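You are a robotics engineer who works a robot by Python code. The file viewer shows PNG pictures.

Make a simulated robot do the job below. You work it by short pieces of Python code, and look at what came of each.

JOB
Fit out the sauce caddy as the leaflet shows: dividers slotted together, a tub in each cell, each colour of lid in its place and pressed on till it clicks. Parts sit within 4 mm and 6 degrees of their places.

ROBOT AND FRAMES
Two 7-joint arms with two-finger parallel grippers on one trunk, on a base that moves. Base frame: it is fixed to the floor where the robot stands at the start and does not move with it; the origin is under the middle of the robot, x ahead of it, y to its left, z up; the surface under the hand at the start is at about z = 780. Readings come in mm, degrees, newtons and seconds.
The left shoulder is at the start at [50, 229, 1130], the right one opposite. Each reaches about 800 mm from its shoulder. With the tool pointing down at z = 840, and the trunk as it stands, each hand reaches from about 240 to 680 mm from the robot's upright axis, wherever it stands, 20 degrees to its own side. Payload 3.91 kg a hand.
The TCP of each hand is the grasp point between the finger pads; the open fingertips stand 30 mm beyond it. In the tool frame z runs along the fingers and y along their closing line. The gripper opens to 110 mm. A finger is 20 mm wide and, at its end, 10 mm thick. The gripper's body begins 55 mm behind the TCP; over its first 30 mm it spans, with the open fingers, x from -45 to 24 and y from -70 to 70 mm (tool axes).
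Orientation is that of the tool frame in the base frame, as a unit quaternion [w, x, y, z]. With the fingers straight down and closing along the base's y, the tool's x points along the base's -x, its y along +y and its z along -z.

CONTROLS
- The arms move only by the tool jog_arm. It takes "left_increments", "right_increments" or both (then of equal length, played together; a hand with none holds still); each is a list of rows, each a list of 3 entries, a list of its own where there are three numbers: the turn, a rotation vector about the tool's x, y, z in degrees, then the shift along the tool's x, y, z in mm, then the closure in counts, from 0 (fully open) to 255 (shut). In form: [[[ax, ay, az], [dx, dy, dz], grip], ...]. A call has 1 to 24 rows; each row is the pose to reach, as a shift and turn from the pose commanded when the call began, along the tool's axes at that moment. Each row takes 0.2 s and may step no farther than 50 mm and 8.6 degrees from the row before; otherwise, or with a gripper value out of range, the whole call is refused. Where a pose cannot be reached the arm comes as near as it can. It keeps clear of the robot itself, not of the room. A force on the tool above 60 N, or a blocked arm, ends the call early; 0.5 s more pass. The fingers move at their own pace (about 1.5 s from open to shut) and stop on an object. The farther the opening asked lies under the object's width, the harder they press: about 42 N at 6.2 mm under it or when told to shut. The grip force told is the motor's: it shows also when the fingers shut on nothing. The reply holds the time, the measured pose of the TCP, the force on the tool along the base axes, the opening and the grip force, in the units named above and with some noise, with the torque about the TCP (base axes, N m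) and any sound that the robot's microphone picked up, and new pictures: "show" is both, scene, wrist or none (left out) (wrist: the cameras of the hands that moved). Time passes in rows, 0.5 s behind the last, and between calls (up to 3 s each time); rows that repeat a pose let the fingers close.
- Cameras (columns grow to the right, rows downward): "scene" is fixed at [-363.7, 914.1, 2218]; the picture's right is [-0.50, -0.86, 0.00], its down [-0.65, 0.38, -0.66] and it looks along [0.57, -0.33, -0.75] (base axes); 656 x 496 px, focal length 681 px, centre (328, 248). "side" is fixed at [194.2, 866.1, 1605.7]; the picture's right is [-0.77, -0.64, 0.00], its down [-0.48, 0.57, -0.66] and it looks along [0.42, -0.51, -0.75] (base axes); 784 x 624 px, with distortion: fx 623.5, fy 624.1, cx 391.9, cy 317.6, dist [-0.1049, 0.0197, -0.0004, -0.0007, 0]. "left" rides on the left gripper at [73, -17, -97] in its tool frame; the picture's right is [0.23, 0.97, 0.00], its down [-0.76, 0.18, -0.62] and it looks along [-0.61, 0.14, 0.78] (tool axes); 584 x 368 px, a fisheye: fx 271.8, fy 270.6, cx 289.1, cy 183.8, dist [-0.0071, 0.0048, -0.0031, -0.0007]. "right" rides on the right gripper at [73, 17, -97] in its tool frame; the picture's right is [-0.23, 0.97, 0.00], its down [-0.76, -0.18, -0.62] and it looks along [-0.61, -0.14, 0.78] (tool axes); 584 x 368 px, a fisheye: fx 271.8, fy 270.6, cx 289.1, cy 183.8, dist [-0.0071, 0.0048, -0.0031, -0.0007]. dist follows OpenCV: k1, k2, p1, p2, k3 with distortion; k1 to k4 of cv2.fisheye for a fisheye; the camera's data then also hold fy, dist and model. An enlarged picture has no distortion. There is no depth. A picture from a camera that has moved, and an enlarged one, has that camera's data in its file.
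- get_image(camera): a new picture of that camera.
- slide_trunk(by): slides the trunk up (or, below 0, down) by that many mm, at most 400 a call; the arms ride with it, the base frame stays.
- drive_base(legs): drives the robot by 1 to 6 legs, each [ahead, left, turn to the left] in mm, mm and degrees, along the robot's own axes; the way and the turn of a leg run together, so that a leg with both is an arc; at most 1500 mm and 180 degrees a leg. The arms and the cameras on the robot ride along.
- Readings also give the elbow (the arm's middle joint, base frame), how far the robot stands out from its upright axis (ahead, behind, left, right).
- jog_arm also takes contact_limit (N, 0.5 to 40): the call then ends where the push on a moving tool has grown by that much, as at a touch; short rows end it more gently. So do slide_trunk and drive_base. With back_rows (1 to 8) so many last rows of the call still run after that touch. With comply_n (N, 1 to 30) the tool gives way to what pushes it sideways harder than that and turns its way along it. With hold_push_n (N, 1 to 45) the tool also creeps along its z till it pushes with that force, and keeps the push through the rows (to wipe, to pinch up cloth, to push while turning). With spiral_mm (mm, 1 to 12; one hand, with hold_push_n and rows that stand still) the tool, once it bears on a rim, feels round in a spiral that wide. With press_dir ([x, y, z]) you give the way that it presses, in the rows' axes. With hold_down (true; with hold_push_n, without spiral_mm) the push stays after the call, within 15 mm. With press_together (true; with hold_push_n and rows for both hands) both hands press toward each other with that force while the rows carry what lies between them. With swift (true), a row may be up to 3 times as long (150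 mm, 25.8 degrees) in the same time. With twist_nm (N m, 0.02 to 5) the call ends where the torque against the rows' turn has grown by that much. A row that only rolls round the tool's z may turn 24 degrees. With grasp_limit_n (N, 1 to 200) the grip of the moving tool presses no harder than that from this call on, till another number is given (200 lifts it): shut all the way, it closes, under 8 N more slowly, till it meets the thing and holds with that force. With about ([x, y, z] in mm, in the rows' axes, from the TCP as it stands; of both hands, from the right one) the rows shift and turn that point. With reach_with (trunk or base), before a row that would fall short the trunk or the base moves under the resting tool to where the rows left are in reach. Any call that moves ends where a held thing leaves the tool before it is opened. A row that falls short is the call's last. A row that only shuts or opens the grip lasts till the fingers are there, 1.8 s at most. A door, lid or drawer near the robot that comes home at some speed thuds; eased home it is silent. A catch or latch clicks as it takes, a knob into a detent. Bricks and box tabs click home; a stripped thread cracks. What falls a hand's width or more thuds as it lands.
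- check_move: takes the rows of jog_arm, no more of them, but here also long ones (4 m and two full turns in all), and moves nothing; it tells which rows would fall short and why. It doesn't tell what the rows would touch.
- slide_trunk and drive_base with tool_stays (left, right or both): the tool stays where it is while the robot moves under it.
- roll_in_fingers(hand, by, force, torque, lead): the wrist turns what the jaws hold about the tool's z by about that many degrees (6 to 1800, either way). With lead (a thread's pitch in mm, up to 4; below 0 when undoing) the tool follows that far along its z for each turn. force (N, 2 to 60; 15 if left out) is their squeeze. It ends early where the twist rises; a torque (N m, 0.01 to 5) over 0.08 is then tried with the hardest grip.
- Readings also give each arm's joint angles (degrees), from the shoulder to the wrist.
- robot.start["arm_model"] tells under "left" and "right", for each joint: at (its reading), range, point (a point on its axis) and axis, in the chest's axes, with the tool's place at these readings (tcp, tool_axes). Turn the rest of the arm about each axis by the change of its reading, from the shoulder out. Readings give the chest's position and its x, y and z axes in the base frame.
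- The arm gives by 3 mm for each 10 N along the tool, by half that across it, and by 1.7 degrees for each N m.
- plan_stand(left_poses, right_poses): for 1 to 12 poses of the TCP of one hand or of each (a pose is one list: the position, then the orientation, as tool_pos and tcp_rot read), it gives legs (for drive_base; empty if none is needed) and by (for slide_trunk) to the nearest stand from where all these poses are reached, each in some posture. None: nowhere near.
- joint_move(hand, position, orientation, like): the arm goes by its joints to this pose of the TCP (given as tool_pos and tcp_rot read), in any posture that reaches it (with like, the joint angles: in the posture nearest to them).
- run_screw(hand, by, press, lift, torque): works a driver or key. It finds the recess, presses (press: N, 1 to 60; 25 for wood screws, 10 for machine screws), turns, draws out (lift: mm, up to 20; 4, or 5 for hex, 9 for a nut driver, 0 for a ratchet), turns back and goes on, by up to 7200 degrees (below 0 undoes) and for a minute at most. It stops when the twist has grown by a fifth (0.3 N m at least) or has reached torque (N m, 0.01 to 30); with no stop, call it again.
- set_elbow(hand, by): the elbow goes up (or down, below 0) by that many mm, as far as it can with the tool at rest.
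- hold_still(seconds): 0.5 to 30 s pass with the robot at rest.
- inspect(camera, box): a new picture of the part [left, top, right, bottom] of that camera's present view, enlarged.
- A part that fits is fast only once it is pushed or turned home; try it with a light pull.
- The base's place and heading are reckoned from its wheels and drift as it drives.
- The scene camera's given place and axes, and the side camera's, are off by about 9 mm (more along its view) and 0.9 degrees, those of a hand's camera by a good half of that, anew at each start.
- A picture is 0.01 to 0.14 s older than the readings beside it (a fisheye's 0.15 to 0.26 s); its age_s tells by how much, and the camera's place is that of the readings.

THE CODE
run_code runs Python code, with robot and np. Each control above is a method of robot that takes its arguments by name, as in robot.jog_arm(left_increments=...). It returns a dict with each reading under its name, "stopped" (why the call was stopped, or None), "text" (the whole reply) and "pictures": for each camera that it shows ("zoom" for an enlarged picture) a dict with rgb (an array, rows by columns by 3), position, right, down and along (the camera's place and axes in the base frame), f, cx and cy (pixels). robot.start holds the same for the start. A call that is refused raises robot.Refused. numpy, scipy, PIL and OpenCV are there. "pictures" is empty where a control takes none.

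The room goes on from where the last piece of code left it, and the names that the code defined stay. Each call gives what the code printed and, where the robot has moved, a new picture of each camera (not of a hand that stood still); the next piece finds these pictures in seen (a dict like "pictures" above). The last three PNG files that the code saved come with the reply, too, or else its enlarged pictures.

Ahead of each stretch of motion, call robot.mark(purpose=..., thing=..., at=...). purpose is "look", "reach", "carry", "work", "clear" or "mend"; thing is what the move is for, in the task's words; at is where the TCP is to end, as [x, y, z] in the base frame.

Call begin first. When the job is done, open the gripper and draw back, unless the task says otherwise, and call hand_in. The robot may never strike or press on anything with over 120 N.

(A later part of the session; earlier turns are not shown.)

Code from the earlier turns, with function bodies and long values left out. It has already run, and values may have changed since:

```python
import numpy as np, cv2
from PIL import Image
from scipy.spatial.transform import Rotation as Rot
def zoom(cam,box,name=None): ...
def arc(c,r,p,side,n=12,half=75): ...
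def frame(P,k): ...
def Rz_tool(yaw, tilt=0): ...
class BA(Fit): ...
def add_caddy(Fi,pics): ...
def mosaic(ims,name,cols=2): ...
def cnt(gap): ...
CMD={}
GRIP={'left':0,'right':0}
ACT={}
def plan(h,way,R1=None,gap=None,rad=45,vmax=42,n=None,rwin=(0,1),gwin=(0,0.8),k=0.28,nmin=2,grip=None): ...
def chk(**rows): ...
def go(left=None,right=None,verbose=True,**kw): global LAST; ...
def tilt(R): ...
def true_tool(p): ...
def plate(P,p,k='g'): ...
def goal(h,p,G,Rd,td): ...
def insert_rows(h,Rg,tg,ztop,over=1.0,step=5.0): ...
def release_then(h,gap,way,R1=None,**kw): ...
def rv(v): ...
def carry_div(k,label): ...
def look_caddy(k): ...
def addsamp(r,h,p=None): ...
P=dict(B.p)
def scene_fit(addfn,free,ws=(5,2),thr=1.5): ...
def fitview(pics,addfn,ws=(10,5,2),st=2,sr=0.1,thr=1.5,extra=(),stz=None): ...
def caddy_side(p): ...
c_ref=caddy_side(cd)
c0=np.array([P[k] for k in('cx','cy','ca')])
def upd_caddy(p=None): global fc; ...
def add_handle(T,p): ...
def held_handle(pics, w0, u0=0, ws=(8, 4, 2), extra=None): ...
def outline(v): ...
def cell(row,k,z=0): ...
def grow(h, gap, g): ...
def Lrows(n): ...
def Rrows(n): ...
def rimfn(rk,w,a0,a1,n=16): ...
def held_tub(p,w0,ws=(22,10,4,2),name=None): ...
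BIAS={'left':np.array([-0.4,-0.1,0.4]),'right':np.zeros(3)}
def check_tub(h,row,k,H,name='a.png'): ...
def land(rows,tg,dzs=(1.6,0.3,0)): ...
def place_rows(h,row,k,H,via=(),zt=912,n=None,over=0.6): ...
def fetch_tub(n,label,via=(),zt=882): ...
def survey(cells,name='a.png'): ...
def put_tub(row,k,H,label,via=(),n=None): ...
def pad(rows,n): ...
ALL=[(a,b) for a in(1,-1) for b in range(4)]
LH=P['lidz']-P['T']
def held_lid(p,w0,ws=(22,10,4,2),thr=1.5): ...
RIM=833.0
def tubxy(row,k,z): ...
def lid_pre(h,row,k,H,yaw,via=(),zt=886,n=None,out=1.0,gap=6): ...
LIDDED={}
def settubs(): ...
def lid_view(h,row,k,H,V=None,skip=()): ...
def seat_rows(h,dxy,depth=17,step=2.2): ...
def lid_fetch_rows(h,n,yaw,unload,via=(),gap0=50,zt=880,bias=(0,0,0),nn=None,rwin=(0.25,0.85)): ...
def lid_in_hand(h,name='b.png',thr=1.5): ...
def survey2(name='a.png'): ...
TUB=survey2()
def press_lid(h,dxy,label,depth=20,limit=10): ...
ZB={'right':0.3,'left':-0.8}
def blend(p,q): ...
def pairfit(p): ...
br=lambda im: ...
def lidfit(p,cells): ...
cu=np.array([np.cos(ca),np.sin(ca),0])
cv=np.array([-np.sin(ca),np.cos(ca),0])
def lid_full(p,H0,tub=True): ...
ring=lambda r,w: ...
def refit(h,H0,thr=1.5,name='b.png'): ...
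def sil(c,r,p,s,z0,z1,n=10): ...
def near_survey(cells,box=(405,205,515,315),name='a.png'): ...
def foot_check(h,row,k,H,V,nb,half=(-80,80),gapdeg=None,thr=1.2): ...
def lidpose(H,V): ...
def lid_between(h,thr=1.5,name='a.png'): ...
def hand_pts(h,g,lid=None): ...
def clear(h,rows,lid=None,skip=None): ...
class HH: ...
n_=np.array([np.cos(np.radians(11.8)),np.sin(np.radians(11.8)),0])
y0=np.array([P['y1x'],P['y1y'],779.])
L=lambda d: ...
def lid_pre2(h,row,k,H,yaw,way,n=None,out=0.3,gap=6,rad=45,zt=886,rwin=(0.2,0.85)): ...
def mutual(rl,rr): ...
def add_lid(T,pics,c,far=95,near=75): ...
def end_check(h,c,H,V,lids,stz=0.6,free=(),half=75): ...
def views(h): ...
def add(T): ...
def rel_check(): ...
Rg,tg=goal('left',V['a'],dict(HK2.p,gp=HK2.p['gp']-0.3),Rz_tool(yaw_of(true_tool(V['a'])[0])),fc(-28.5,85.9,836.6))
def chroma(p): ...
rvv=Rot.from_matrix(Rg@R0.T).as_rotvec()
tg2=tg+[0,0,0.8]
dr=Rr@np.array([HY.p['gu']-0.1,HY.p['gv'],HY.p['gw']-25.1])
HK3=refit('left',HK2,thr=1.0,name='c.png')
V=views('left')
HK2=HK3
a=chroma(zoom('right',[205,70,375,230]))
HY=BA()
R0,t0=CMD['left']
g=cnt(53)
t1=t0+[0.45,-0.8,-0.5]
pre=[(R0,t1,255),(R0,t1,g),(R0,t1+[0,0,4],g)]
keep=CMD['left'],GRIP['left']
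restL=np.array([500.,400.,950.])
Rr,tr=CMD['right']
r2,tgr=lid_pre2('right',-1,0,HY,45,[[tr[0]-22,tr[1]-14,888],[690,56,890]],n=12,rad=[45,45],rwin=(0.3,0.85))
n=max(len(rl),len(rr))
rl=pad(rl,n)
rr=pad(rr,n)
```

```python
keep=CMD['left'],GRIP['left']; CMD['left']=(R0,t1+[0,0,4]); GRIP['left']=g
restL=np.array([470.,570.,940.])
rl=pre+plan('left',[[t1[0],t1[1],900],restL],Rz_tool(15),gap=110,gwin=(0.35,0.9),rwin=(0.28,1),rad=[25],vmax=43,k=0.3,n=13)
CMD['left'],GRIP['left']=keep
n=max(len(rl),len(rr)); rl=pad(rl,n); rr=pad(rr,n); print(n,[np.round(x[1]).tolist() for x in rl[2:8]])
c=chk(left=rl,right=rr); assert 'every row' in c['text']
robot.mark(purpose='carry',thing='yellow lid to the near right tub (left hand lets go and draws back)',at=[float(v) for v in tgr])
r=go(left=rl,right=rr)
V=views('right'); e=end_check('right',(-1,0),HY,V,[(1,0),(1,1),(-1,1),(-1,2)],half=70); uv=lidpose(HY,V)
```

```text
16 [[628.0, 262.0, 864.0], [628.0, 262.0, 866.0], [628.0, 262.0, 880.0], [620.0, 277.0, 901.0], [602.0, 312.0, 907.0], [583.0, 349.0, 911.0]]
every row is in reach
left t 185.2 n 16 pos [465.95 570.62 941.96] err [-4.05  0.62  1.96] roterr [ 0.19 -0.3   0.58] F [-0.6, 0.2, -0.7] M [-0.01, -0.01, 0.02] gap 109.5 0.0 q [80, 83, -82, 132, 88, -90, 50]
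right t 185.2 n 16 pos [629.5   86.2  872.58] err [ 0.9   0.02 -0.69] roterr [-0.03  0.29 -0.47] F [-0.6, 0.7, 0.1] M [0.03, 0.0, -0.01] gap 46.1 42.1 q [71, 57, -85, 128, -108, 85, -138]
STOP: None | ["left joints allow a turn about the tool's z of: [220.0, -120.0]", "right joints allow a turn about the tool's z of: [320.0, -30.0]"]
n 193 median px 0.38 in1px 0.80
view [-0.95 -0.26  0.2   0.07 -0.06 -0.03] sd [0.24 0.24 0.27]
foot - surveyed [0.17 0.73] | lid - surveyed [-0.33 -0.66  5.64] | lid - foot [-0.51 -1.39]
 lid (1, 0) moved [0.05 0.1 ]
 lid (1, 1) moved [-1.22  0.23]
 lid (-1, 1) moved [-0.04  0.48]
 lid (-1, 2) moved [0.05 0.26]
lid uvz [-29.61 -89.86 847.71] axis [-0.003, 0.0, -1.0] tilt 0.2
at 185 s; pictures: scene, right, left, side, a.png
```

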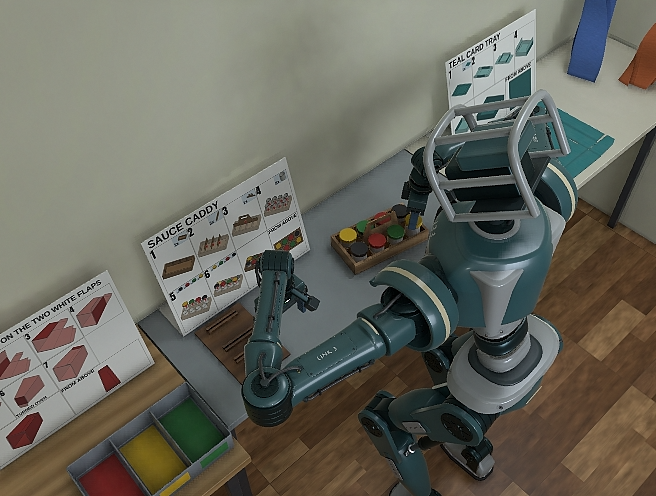

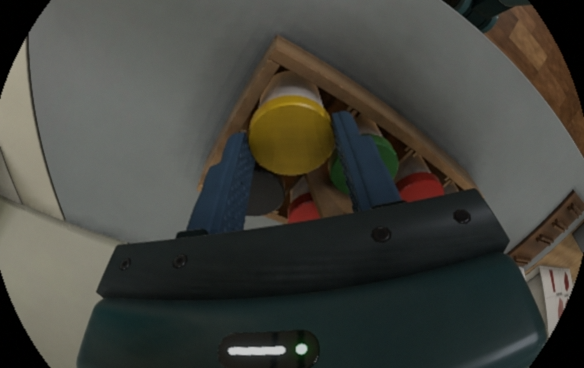

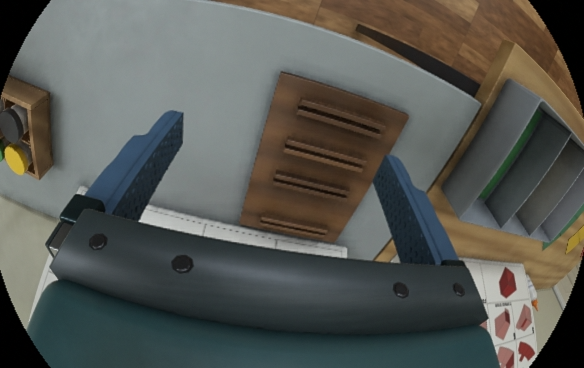

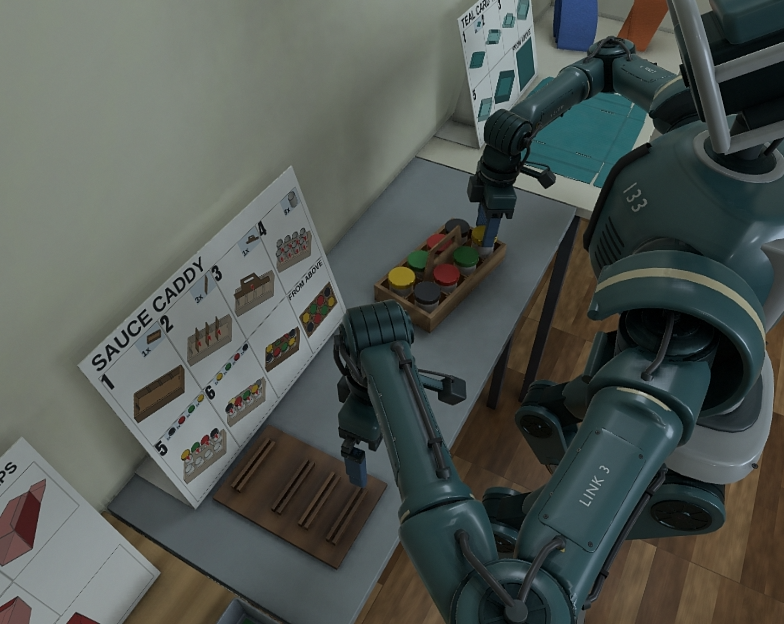

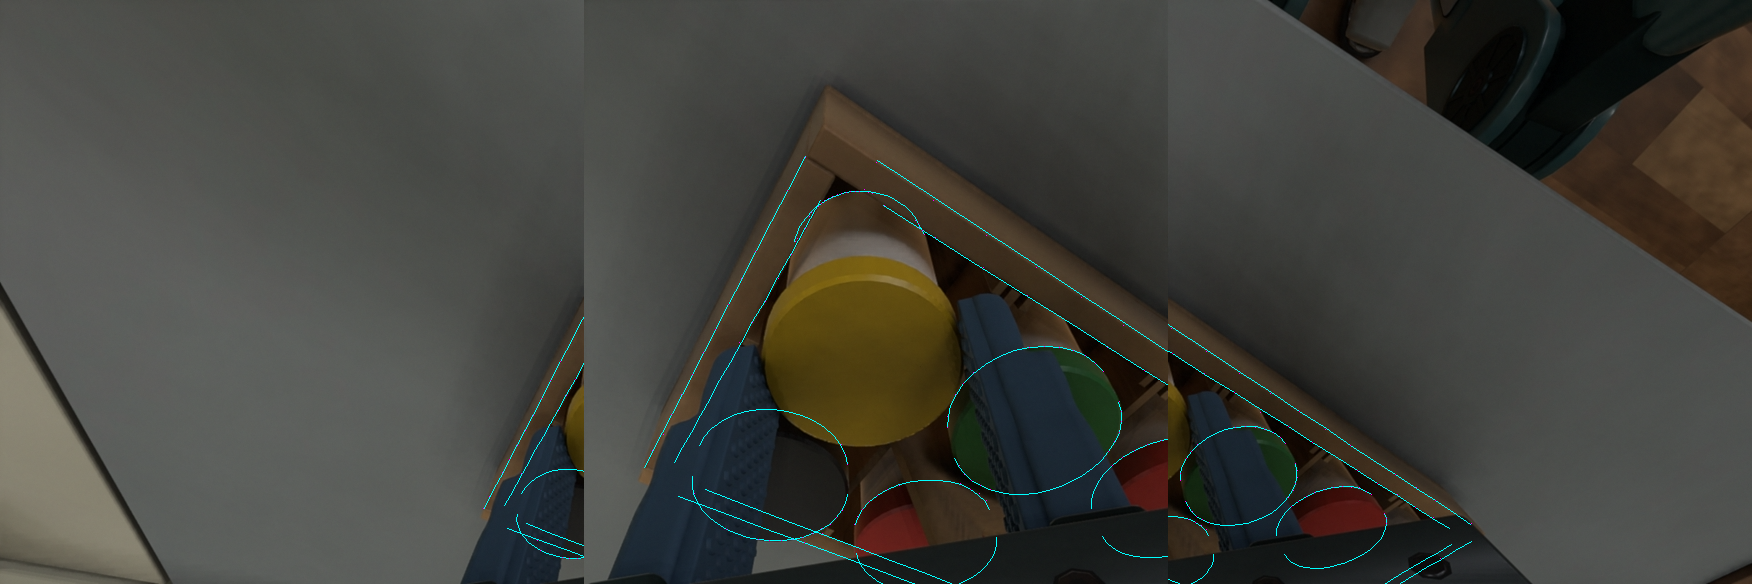

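```python
z2=zoom('side',[445,205,515,275]); o=plate(HY.p,V['a'])(0,0,0); settubs(); P.update(lx=o[0],ly=o[1],lzz=o[2],bx=P['q-10x'],by=P['q-10y'])
def add(T):
    T.edge([z2],lambda P,p:arc([P['lx'],P['ly'],P['lzz']+0.3],23.5,p,'far',30,100))
    T.edge([z2],lambda P,p:arc([P['lx'],P['ly'],P['lzz']-LH],23.7,p,'near',30,85))
    T.edge([z2],lambda P,p:arc([P['bx'],P['by'],RIM],20.92,p,'near',30,80))
    for s in (1,-1): T.edge([z2],lambda P,p,s=s:sil([P['bx'],P['by']],20.92,p,s,822,831))
T2=scene_fit(add,dict(lx=2,ly=2,lzz=0.3,bx=0.5,by=0.5),ws=(7,4,2),thr=1.5); T2.draw(z2,'b.png',1.4); Image.fromarray(z2['rgb']).save('c.png')
print('side: lid - surveyed',T2.p['lx']-P['q-10x'],T2.p['ly']-P['q-10y'],T2.p['lzz']-o[2],T2.sd['lx'],T2.sd['ly'],'tub - surveyed',T2.p['bx']-P['q-10x'],T2.p['by']-P['q-10y'])
p=zoom('side',[360,205,520,345]); c_=caddy_side(p)-c_ref+c0; print('caddy now',c_,'P',P['cx'],P['cy'],P['ca'])
```

```text
n 77 median px 0.32 in1px 0.87
side: lid - surveyed -0.3001946297927134 -0.5935168851906241 0.06231226945033086 0.1677440881388036 0.2857143457568647 tub - surveyed -0.024267673602366813 0.23364311020755224
n 83 median px 0.31 in1px 0.95
caddy now [658.04 177.31   1.04] P 658.0198257765225 177.8096679496366 1.0520595088193505
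at 185 s; pictures: b.png, c.png
```

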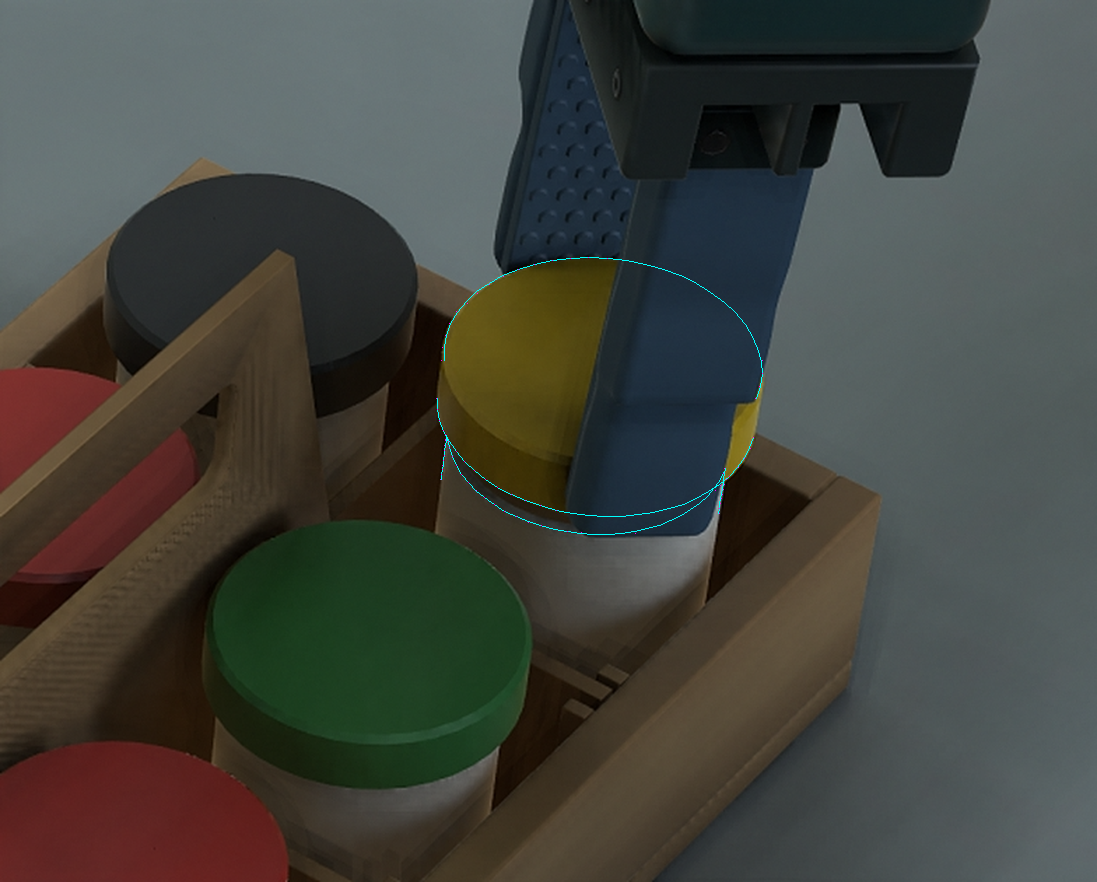

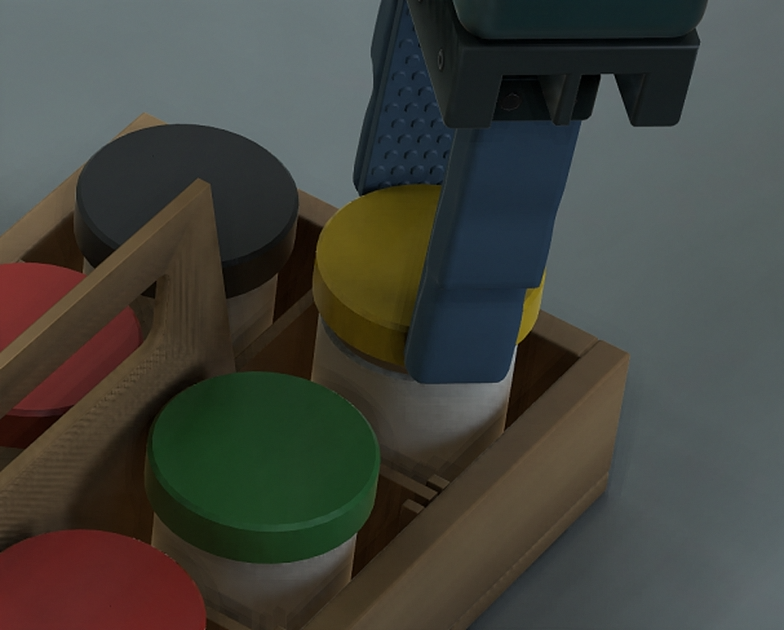

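```python
ZB['right']=0.5
r=press_lid('right',(0.1,0.85),'yellow lid on the near right tub',depth=20,limit=8)
print([l for l in r['text'].split('\n') if 'heard' in l])
def refit_c(h,H0):
    a2=chroma(zoom(h,[205,70,375,230])); H2=BA()
    for n,v,s in (('gu',H0.p['gu'],3),('gv',0,1),('gw',H0.p['gw'],1.5),('gr',H0.p['gr'],0.3),('gp',H0.p['gp'],3),('gq',0,0)): H2.par(n,v,s)
    H2.edge([a2],rimfn(23.66,0,118,242,20)); H2.edge([a2],rimfn(23.7,LH,-58,58,20)); H2.run((10,5,2),thr=3); H2.rep(['gu','gv','gw','gr','gp']); H2.draw(a2,'b.png',1); return H2
HY2=refit_c('right',HY)
V=views('right'); e=end_check('right',(-1,0),HY2,V,[(1,0),(-1,1),(-1,2)],half=30); uv=lidpose(HY2,V)
```

```text
right t 187.6 n 10 pos [628.62  86.82 860.12] err [-0.08 -0.21  6.85] roterr [ 0.12  0.1  -0.48] F [0.0, -0.8, 0.7] M [-0.02, -0.02, 0.02] gap 46.1 41.8 q [69, 56, -86, 128, -110, 84, -138]
STOP: stopped in row 10 (right hand): the force on the tool changed by as much as was asked; the commanded pose now lies on the row's line, as far along as the tool got | ["right joints allow a turn about the tool's z of: [330.0, -30.0]", 'heard: snap', "stopped in row 10 (right hand): the force on the tool changed by as much as was asked; the commanded pose now lies on the row's line, as far along as the tool got"]
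['heard: snap']
n 40 median px 0.27 in1px 0.93
{'gu': (-0.23, 0.1), 'gv': (-0.14, 0.06), 'gw': (25.36, 0.27), 'gr': (0.06, 0.24), 'gp': (3.91, 0.41)}
n 178 median px 0.37 in1px 0.80
view [-0.32  0.19  0.23  0.07 -0.05 -0.11] sd [0.21 0.19 0.26]
foot - surveyed [0.  0.7] | lid - surveyed [-0.38  0.39 -6.88] | lid - foot [-0.38 -0.31]
 lid (1, 0) moved [0.07 0.38]
 lid (-1, 1) moved [-0.33  0.1 ]
 lid (-1, 2) moved [-0.08 -0.11]
lid uvz [-29.69 -88.85 835.19] axis [0.002, 0.005, -1.0] tilt 0.3
at 188 s; pictures: scene, right, side, b.png, a.png
```

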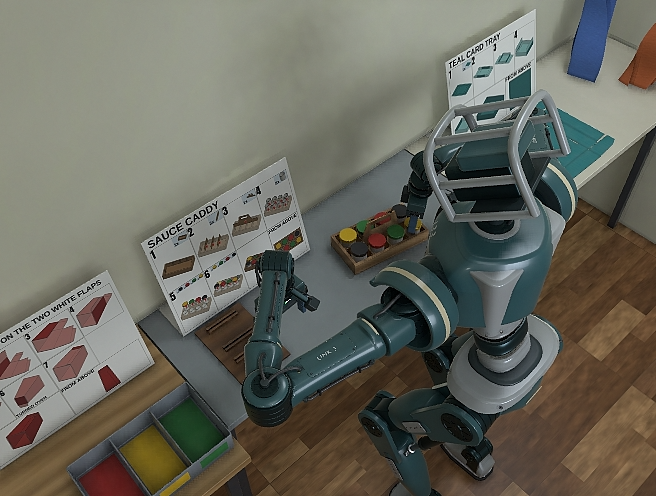

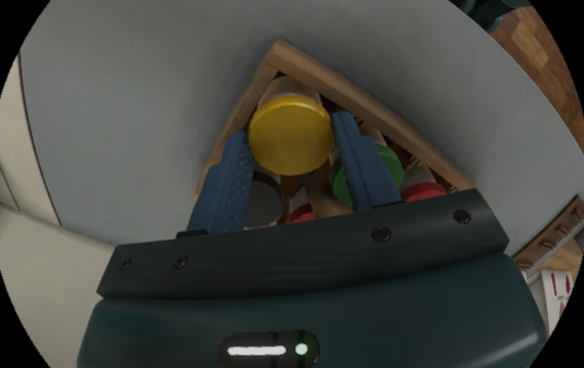

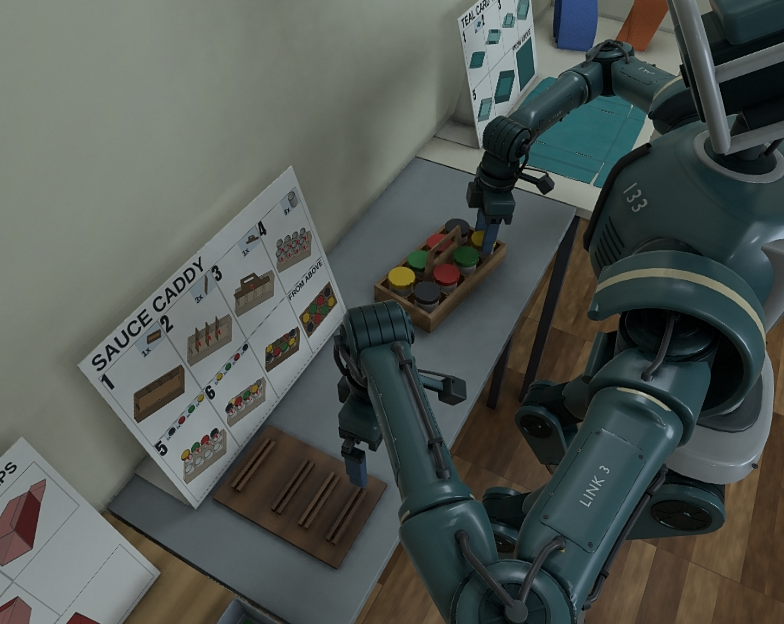

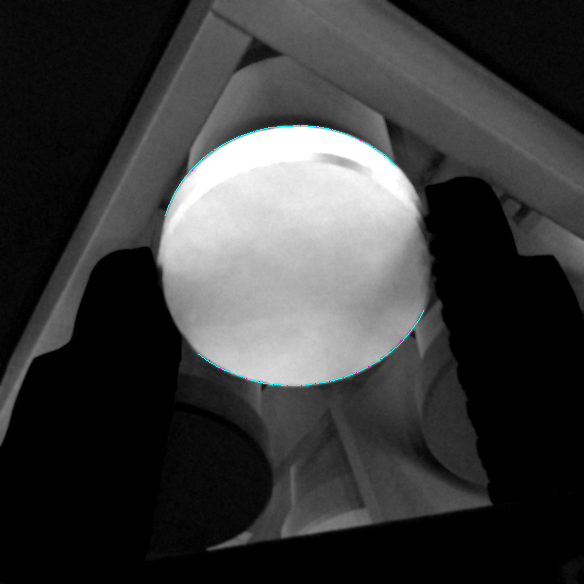

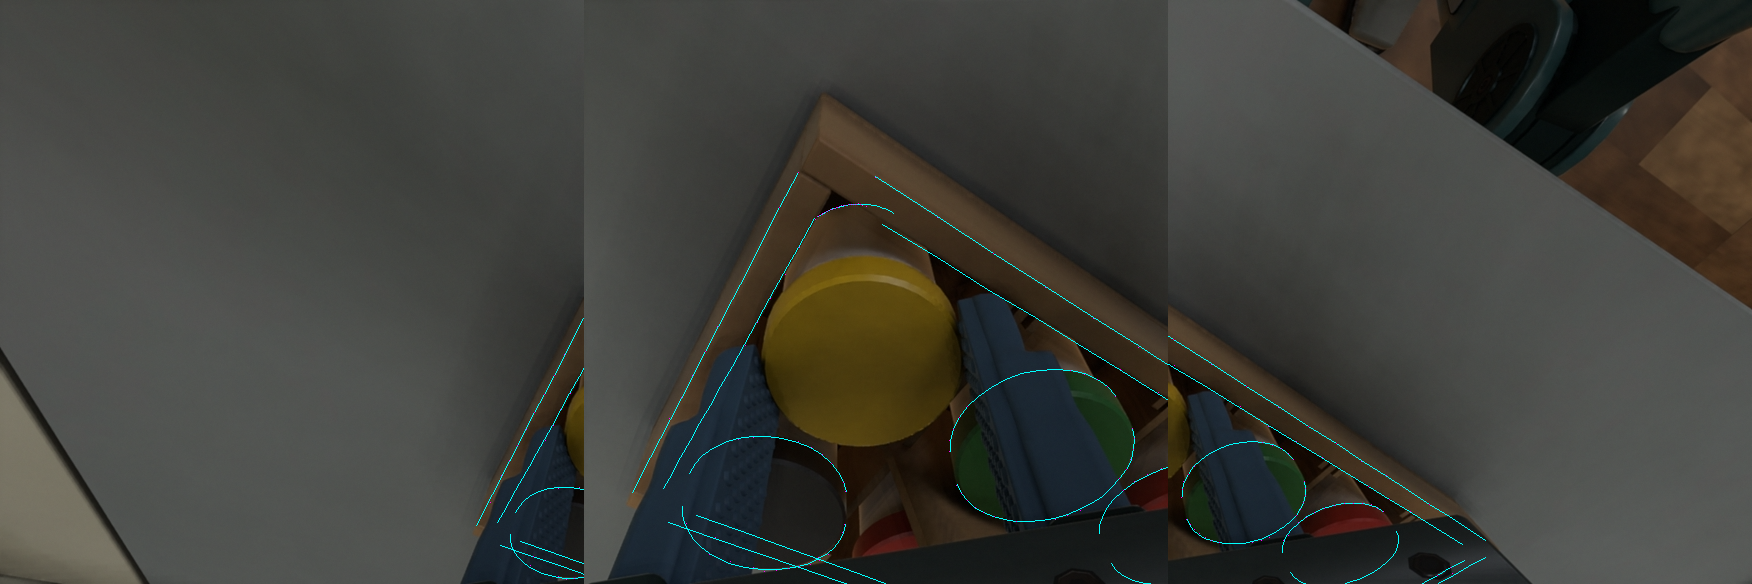

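```python
LIDDED[(-1,0)]='yellow'; TUB[(-1,0)]=(uv[0],uv[1])
def survey3(name='a.png'):
    p=zoom('side',[365,195,515,335]); q=zoom('scene',[325,185,440,285]); settubs()
    def add(T): add_caddy(T,[p,q])
    T0=scene_fit(add,dict(cx=2,cy=2,ca=0.5),ws=(5,3,1.5),thr=2); print('caddy direct',[round(T0.p[k],2) for k in('cx','cy','ca')],'P',[round(P[k],2) for k in('cx','cy','ca')])
    c_=caddy_side(zoom('side',[360,205,520,345]))-c_ref+c0; print('caddy tracked',c_)
    fr={f'q{row}{k}{a}':3 for row,k in ALL for a in 'xy'}
    for c in ALL: P[f'z{c[0]}{c[1]}']=835.3; fr[f'z{c[0]}{c[1]}']=0.15
    def add(T):
        for row,k in ALL:
            n=f'q{row}{k}'; zk=f'z{row}{k}'
            T.edge([p,q],lambda P,p,n=n,zk=zk:arc([P[n+'x'],P[n+'y'],P[zk]+0.3],23.5,p,'far',26,100))
            T.edge([p,q],lambda P,p,n=n,zk=zk:arc([P[n+'x'],P[n+'y'],P[zk]-LH],23.7,p,'near',20,80))
    T=scene_fit(add,fr,ws=(6,3,1.5),thr=2.5); out={}
    for row,k in ALL:
        n=f'q{row}{k}'; res=[]
        for cc in (c_,[T0.p[x] for x in('cx','cy','ca')]):
            ca=np.radians(cc[2]); d=np.array([T.p[n+'x']-cc[0],T.p[n+'y']-cc[1]]); res.append((d[0]*np.cos(ca)+d[1]*np.sin(ca)-row*28.5,-d[0]*np.sin(ca)+d[1]*np.cos(ca)-[-85.7,-28.6,28.6,85.7][k]))
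        out[(row,k)]=res[0]; print((row,k),LIDDED[(row,k)],'tracked du %.1f dv %.1f'%res[0],'| direct du %.1f dv %.1f'%res[1],'z %.1f'%T.p[f'z{row}{k}'],'sd %.2f'%max(T.sd[n+'x'],T.sd[n+'y']))
    mosaic([T.draw(p,name,1.2),T.draw(q,name,1.2)],name); return out,T,c_
S,TS,c_=survey3()
```

```text
n 164 median px 0.27 in1px 0.97
caddy direct [658.04, 177.33, 1.03] P [658.02, 177.81, 1.05]
n 86 median px 0.30 in1px 0.91
caddy tracked [658.04 177.34   1.02]
n 594 median px 0.19 in1px 0.96
(1, 0) black tracked du 0.5 dv -0.6 | direct du 0.5 dv -0.6 z 835.4 sd 0.16
(1, 1) red tracked du 0.2 dv -0.1 | direct du 0.2 dv -0.1 z 835.3 sd 0.15
(1, 2) green tracked du 0.5 dv 1.4 | direct du 0.5 dv 1.4 z 835.3 sd 0.13
(1, 3) yellow tracked du 0.1 dv -0.3 | direct du 0.1 dv -0.3 z 835.3 sd 0.11
(-1, 0) yellow tracked du -0.7 dv -3.0 | direct du -0.8 dv -3.0 z 835.3 sd 0.14
(-1, 1) green tracked du -0.4 dv -3.0 | direct du -0.4 dv -3.0 z 835.3 sd 0.12
(-1, 2) red tracked du 0.3 dv 0.8 | direct du 0.3 dv 0.8 z 835.3 sd 0.12
(-1, 3) black tracked du 0.0 dv 0.3 | direct du 0.0 dv 0.3 z 835.3 sd 0.11
at 188 s; pictures: a.png
```

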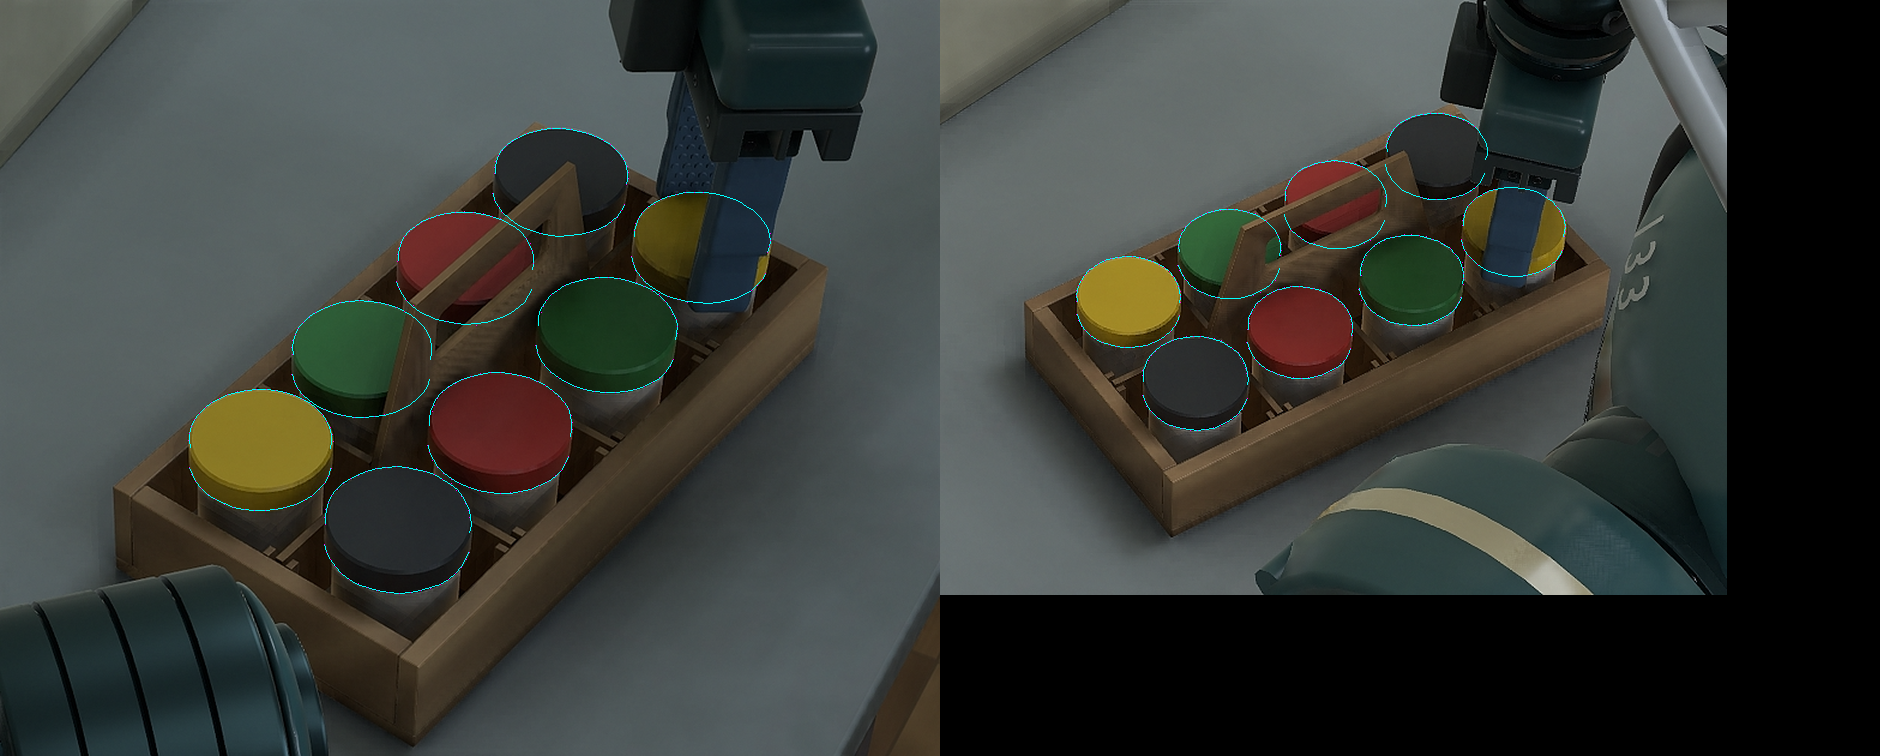

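```python
P['cx'],P['cy'],P['ca']=map(float,c_); fc=frame(P,'c')
for (row,k),(du,dv) in S.items(): TUB[(row,k)]=(row*28.5+du,[-85.7,-28.6,28.6,85.7][k]+dv)
R,t=CMD['right']; d=0.8*cu+3.0*cv
rr=[(R,t+[0,0,1.6],255),(R,t+0.4*d+[0,0,2.4],255),(R,t+d+[0,0,2],255),(R,t+d+[0,0,0.6],255),(R,t+d+[0,0,0.1],255)]
robot.mark(purpose='mend',thing='near right tub with its yellow lid, to the middle of its cell',at=[float(v) for v in rr[-1][1]])
r=go(right=rr)
HY2=refit_c('right',HY2); TUB[(-1,0)]=(-28.5,-85.7)
V=views('right'); e=end_check('right',(-1,0),HY2,V,[(1,0),(-1,1),(-1,2)],half=30); uv=lidpose(HY2,V)
S,TS,c_=survey3()
```

```text
right t 188.9 n 5 pos [630.77  89.27 861.61] err [ 1.32 -0.78  0.89] roterr [ 0.01  0.13 -0.47] F [-0.5, 0.4, 2.4] M [0.03, 0.0, 0.0] gap 46.1 41.9 q [69, 55, -86, 127, -110, 84, -138]
STOP: None | ["right joints allow a turn about the tool's z of: [320.0, -30.0]"]
n 40 median px 0.22 in1px 0.97
{'gu': (-0.3, 0.1), 'gv': (-0.18, 0.06), 'gw': (25.62, 0.28), 'gr': (0.14, 0.24), 'gp': (3.57, 0.43)}
n 185 median px 0.23 in1px 0.89
view [-0.67  0.26 -0.46 -0.02 -0.05  0.03] sd [0.21 0.19 0.25]
foot - surveyed [1.18 0.19] | lid - surveyed [ 0.72 -0.19 -6.41] | lid - foot [-0.46 -0.37]
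 lid (1, 0) moved [-0.07 -0.02]
 lid (-1, 1) moved [-0.12  0.2 ]
 lid (-1, 2) moved [-0.22 -0.09]
lid uvz [-27.89 -85.93 835.66] axis [0.007, 0.005, -1.0] tilt 0.5
n 170 median px 0.25 in1px 0.98
caddy direct [658.03, 177.35, 1.03] P [658.04, 177.34, 1.02]
n 84 median px 0.29 in1px 0.92
caddy tracked [658.01 177.33   1.01]
n 589 median px 0.20 in1px 0.96
(1, 0) black tracked du 0.6 dv -0.6 | direct du 0.5 dv -0.7 z 835.3 sd 0.16
(1, 1) red tracked du 0.2 dv -0.1 | direct du 0.1 dv -0.2 z 835.3 sd 0.15
(1, 2) green tracked du 0.5 dv 1.4 | direct du 0.4 dv 1.4 z 835.3 sd 0.13
(1, 3) yellow tracked du 0.1 dv -0.3 | direct du 0.1 dv -0.3 z 835.3 sd 0.11
(-1, 0) yellow tracked du 0.7 dv -0.2 | direct du 0.7 dv -0.2 z 835.3 sd 0.15
(-1, 1) green tracked du -0.4 dv -3.0 | direct du -0.4 dv -3.0 z 835.3 sd 0.12
(-1, 2) red tracked du 0.3 dv 0.8 | direct du 0.3 dv 0.8 z 835.3 sd 0.12
(-1, 3) black tracked du 0.0 dv 0.3 | direct du 0.0 dv 0.2 z 835.3 sd 0.11
at 189 s; pictures: scene, side, b.png, a.png
```

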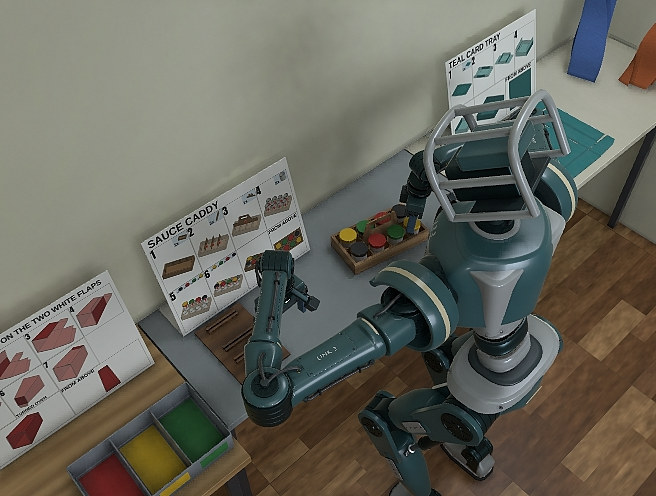

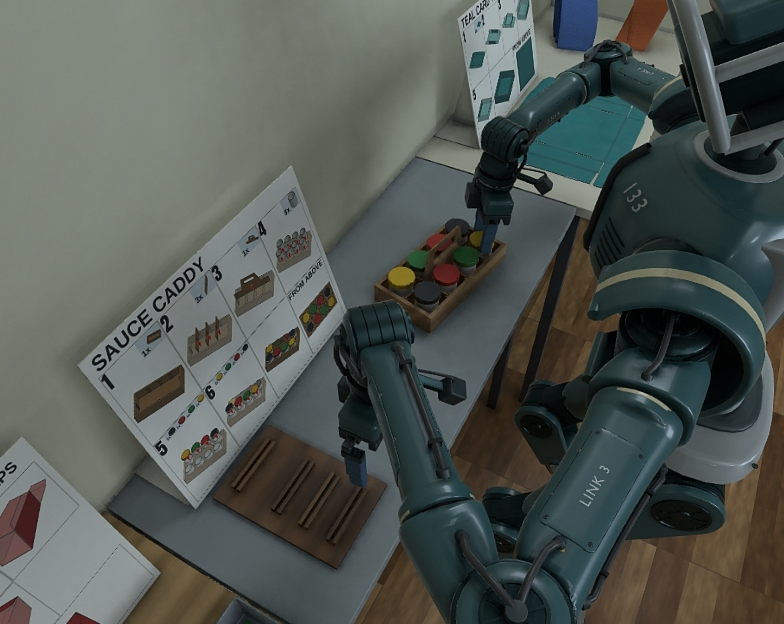

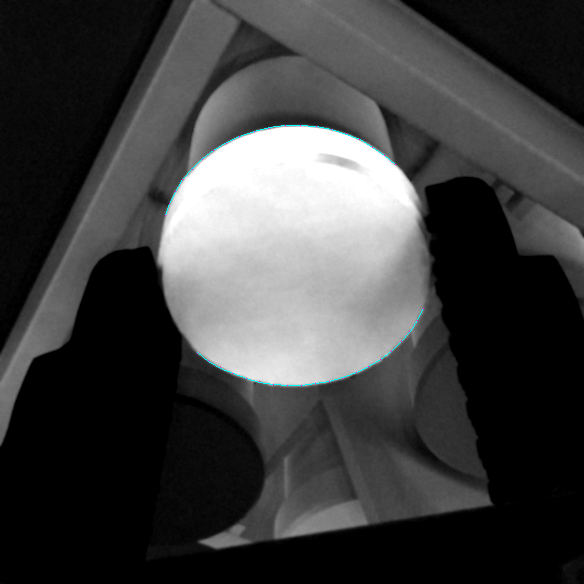

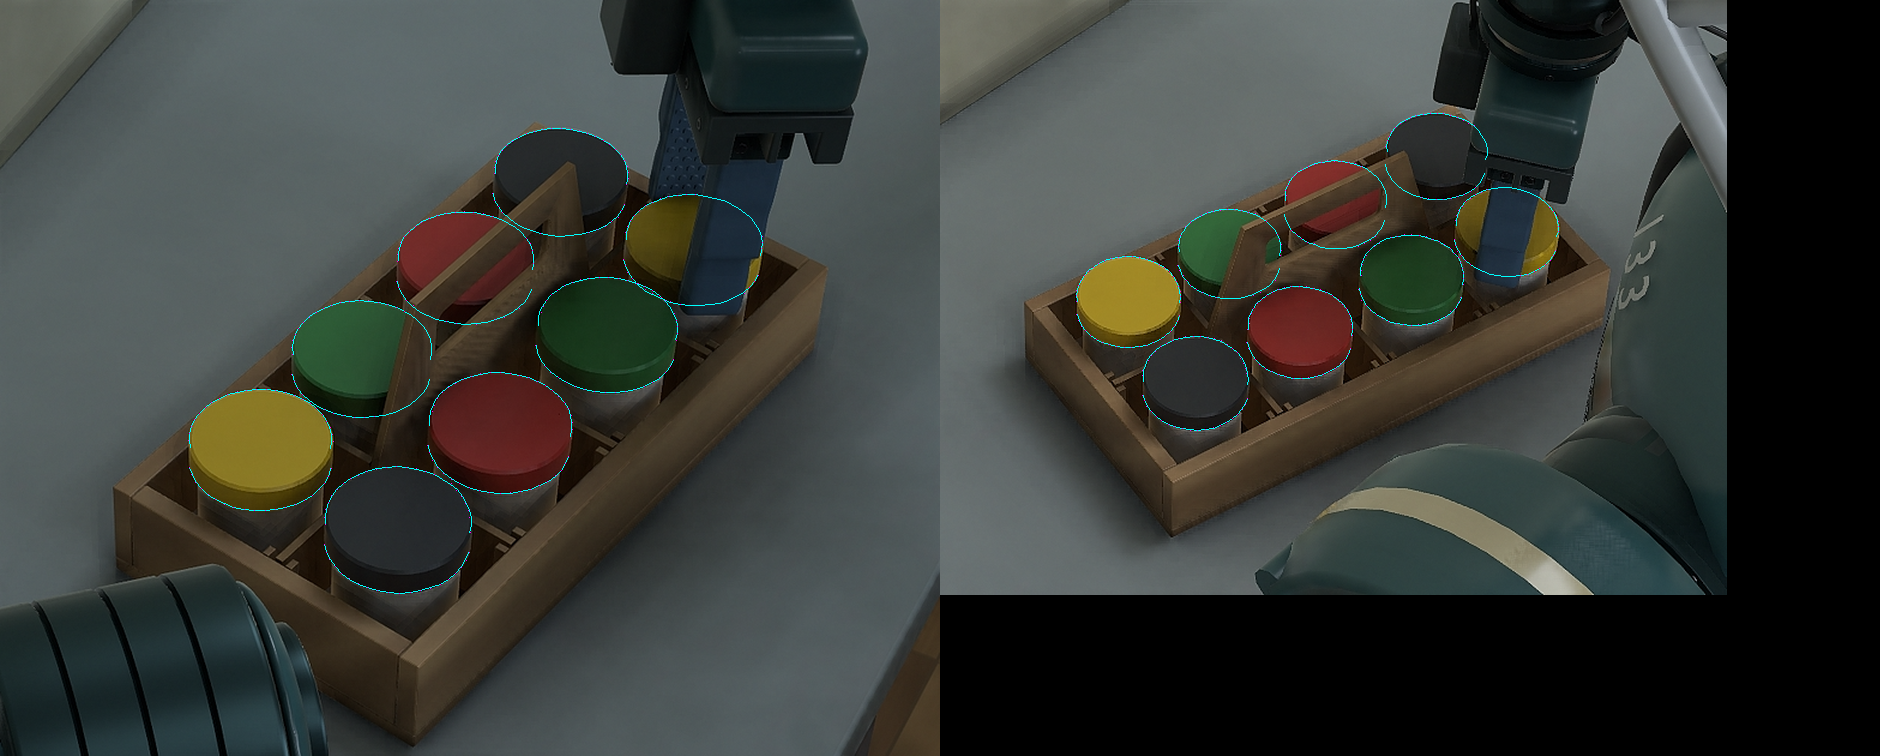

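```python
TUB[(-1,0)]=(-27.8,-85.9); BIAS['right']=np.array([0.4,-0.3,0])
R0,t0=CMD['right']; g=136; t1=t0+[0,0,0.6]
pre=[(R0,t1,255),(R0,t1,g),(R0,t1+[0,0,4],g)]
keep=CMD['right'],GRIP['right']; CMD['right']=(R0,t1+[0,0,4]); GRIP['right']=g
tg=fc(-30.5,-32.5,871)-BIAS['right']
rw=plan('right',[[t1[0],t1[1],880],fc(-42,-62,880),[tg[0]-1,tg[1],879],tg],Rz_tool(18),grip=250,gwin=(0.22,0.5),rwin=(0.25,0.9),rad=[8,20,8],k=0.35,n=9)
CMD['right'],GRIP['right']=keep
rr=pre+rw
_hp=hand_pts
def hand_pts(h,g,lid=None,_hp=_hp):
    X=_hp(h,g,lid); gap=110*(1-g/255)
    if gap<46: X[:72,1]-=np.sign(X[:72,1])*(46-gap)/2
    return X
lag=[]; gg=136
for i,x in enumerate(rr):
    want=rr[max(i-2,0)][2] if i>3 else 136; gg=min(want,gg+34); lag.append((x[0],x[1],gg))
clear('right',lag,skip=(-1,0)); print([x[2] for x in rr]); c=chk(right=rr)
```

```text
0 [629.4  90.  861.3] yaw 46 136 handle 34.7 tubs 4.2 leaflet 250
1 [629.4  90.  861.3] yaw 46 136 handle 34.7 tubs 4.2 leaflet 250
2 [629.4  90.  865.3] yaw 46 136 handle 34.7 tubs 4.2 leaflet 250
3 [629.4  90.  866.3] yaw 46 136 handle 34.7 tubs 4.2 leaflet 251
4 [629.4  90.1 872.2] yaw 46 136 handle 34.7 tubs 5.2 leaflet 252
5 [626.5  95.9 879.9] yaw 45 136 handle 29.7 tubs 10.2 leaflet 249
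6 [621.3 107.4 880. ] yaw 39 137 handle 23.3 tubs 13.6 leaflet 237
7 [620.  120.  879.8] yaw 33 171 handle 18.0 tubs 12.9 leaflet 222
8 [622.8 132.4 879.4] yaw 27 205 handle 13.7 tubs 12.2 leaflet 204
9 [626.3 142.5 877.2] yaw 21 239 handle 13.3 tubs 10.1 leaflet 189
10 [627.6 144.6 872. ] yaw 18 250 handle 12.9 tubs 5.0 leaflet 183
11 [627.7 144.6 871. ] yaw 18 250 handle 12.8 tubs 4.0 leaflet 182
[255, 136, 136, 136, 137, 182, 227, 250, 250, 250, 250, 250]
every row is in reach
at 189 s; pictures: scene, side
```

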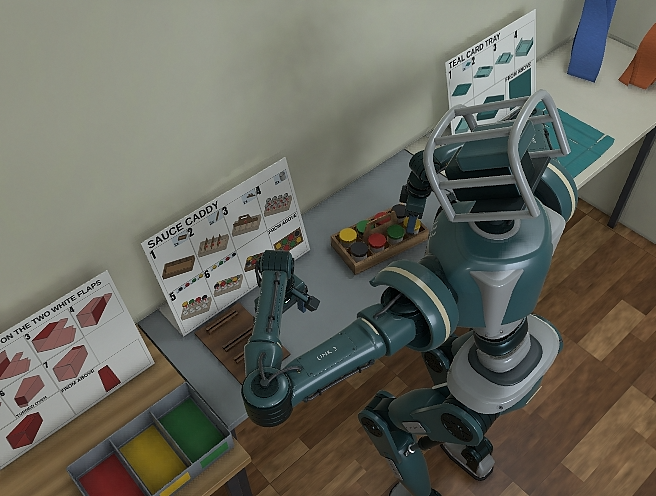

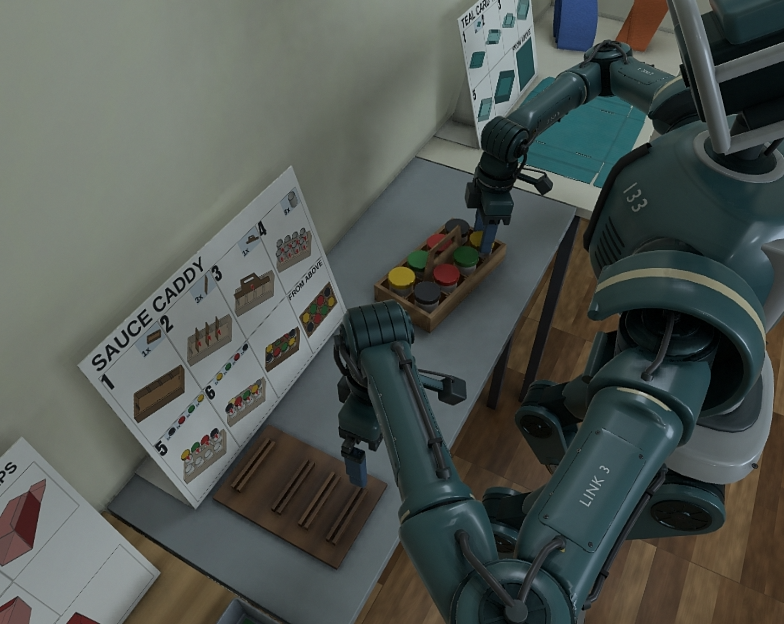

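```python
rr=[(a_,b_,136 if g_==137 else g_) for a_,b_,g_ in rr]
robot.mark(purpose='mend',thing='near tub with the green lid, to the middle of its cell',at=[float(v) for v in tg-[0,0,5]])
r=go(right=rr)
R,t=CMD['right']
r=go(right=[(R,t-[0,0,z],250) for z in np.arange(1.2,9.7,1.2)],contact_limit=2.5)
if r['stopped']: CMD['right']=(R,np.r_[t[:2],ACT['right'][1][2]])
z2=zoom('side',[430,205,510,285],'b.png')
S,TS,c_=survey3()
```

```text
right t 191.8 n 12 pos [629.21 144.42 871.04] err [ 1.49 -0.18  0.04] roterr [ 0.26  0.46 -0.3 ] F [0.0, -0.2, 0.8] M [0.03, 0.01, 0.01] gap 3.0 0.0 q [70, 42, -83, 120, -106, 91, -106]
STOP: None | ["right joints allow a turn about the tool's z of: [280.0, -70.0]"]
right t 193.6 n 8 pos [628.7  144.02 867.41] err [ 0.97 -0.58  6.01] roterr [ 0.19  0.39 -0.06] F [1.0, 0.5, 0.8] M [-0.05, -0.04, 0.01] gap 3.0 0.0 q [70, 42, -83, 120, -106, 91, -106]
STOP: stopped in row 6 (right hand): the force on the tool changed by as much as was asked; the commanded pose now lies on the row's line, as far along as the tool got | ["right joints allow a turn about the tool's z of: [290.0, -70.0]", "stopped in row 6 (right hand): the force on the tool changed by as much as was asked; the commanded pose now lies on the row's line, as far along as the tool got"]
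n 155 median px 0.26 in1px 0.99
caddy direct [657.91, 177.35, 0.99] P [658.04, 177.34, 1.02]
n 84 median px 0.33 in1px 0.92
caddy tracked [657.95 177.36   0.99]
n 540 median px 0.21 in1px 0.97
(1, 0) black tracked du 0.8 dv -0.8 | direct du 0.8 dv -0.7 z 835.3 sd 0.19
(1, 1) red tracked du 0.3 dv -0.1 | direct du 0.4 dv -0.1 z 835.3 sd 0.15
(1, 2) green tracked du 0.5 dv 1.4 | direct du 0.5 dv 1.4 z 835.3 sd 0.13
(1, 3) yellow tracked du 0.2 dv -0.3 | direct du 0.2 dv -0.3 z 835.3 sd 0.11
(-1, 0) yellow tracked du 0.8 dv -0.4 | direct du 0.8 dv -0.4 z 835.4 sd 0.13
(-1, 1) green tracked du -0.8 dv -2.8 | direct du -0.7 dv -2.8 z 835.3 sd 0.13
(-1, 2) red tracked du 0.3 dv 0.7 | direct du 0.4 dv 0.7 z 835.3 sd 0.12
(-1, 3) black tracked du -0.0 dv 0.2 | direct du 0.0 dv 0.2 z 835.3 sd 0.11
at 194 s; pictures: scene, right, side, b.png, a.png
```

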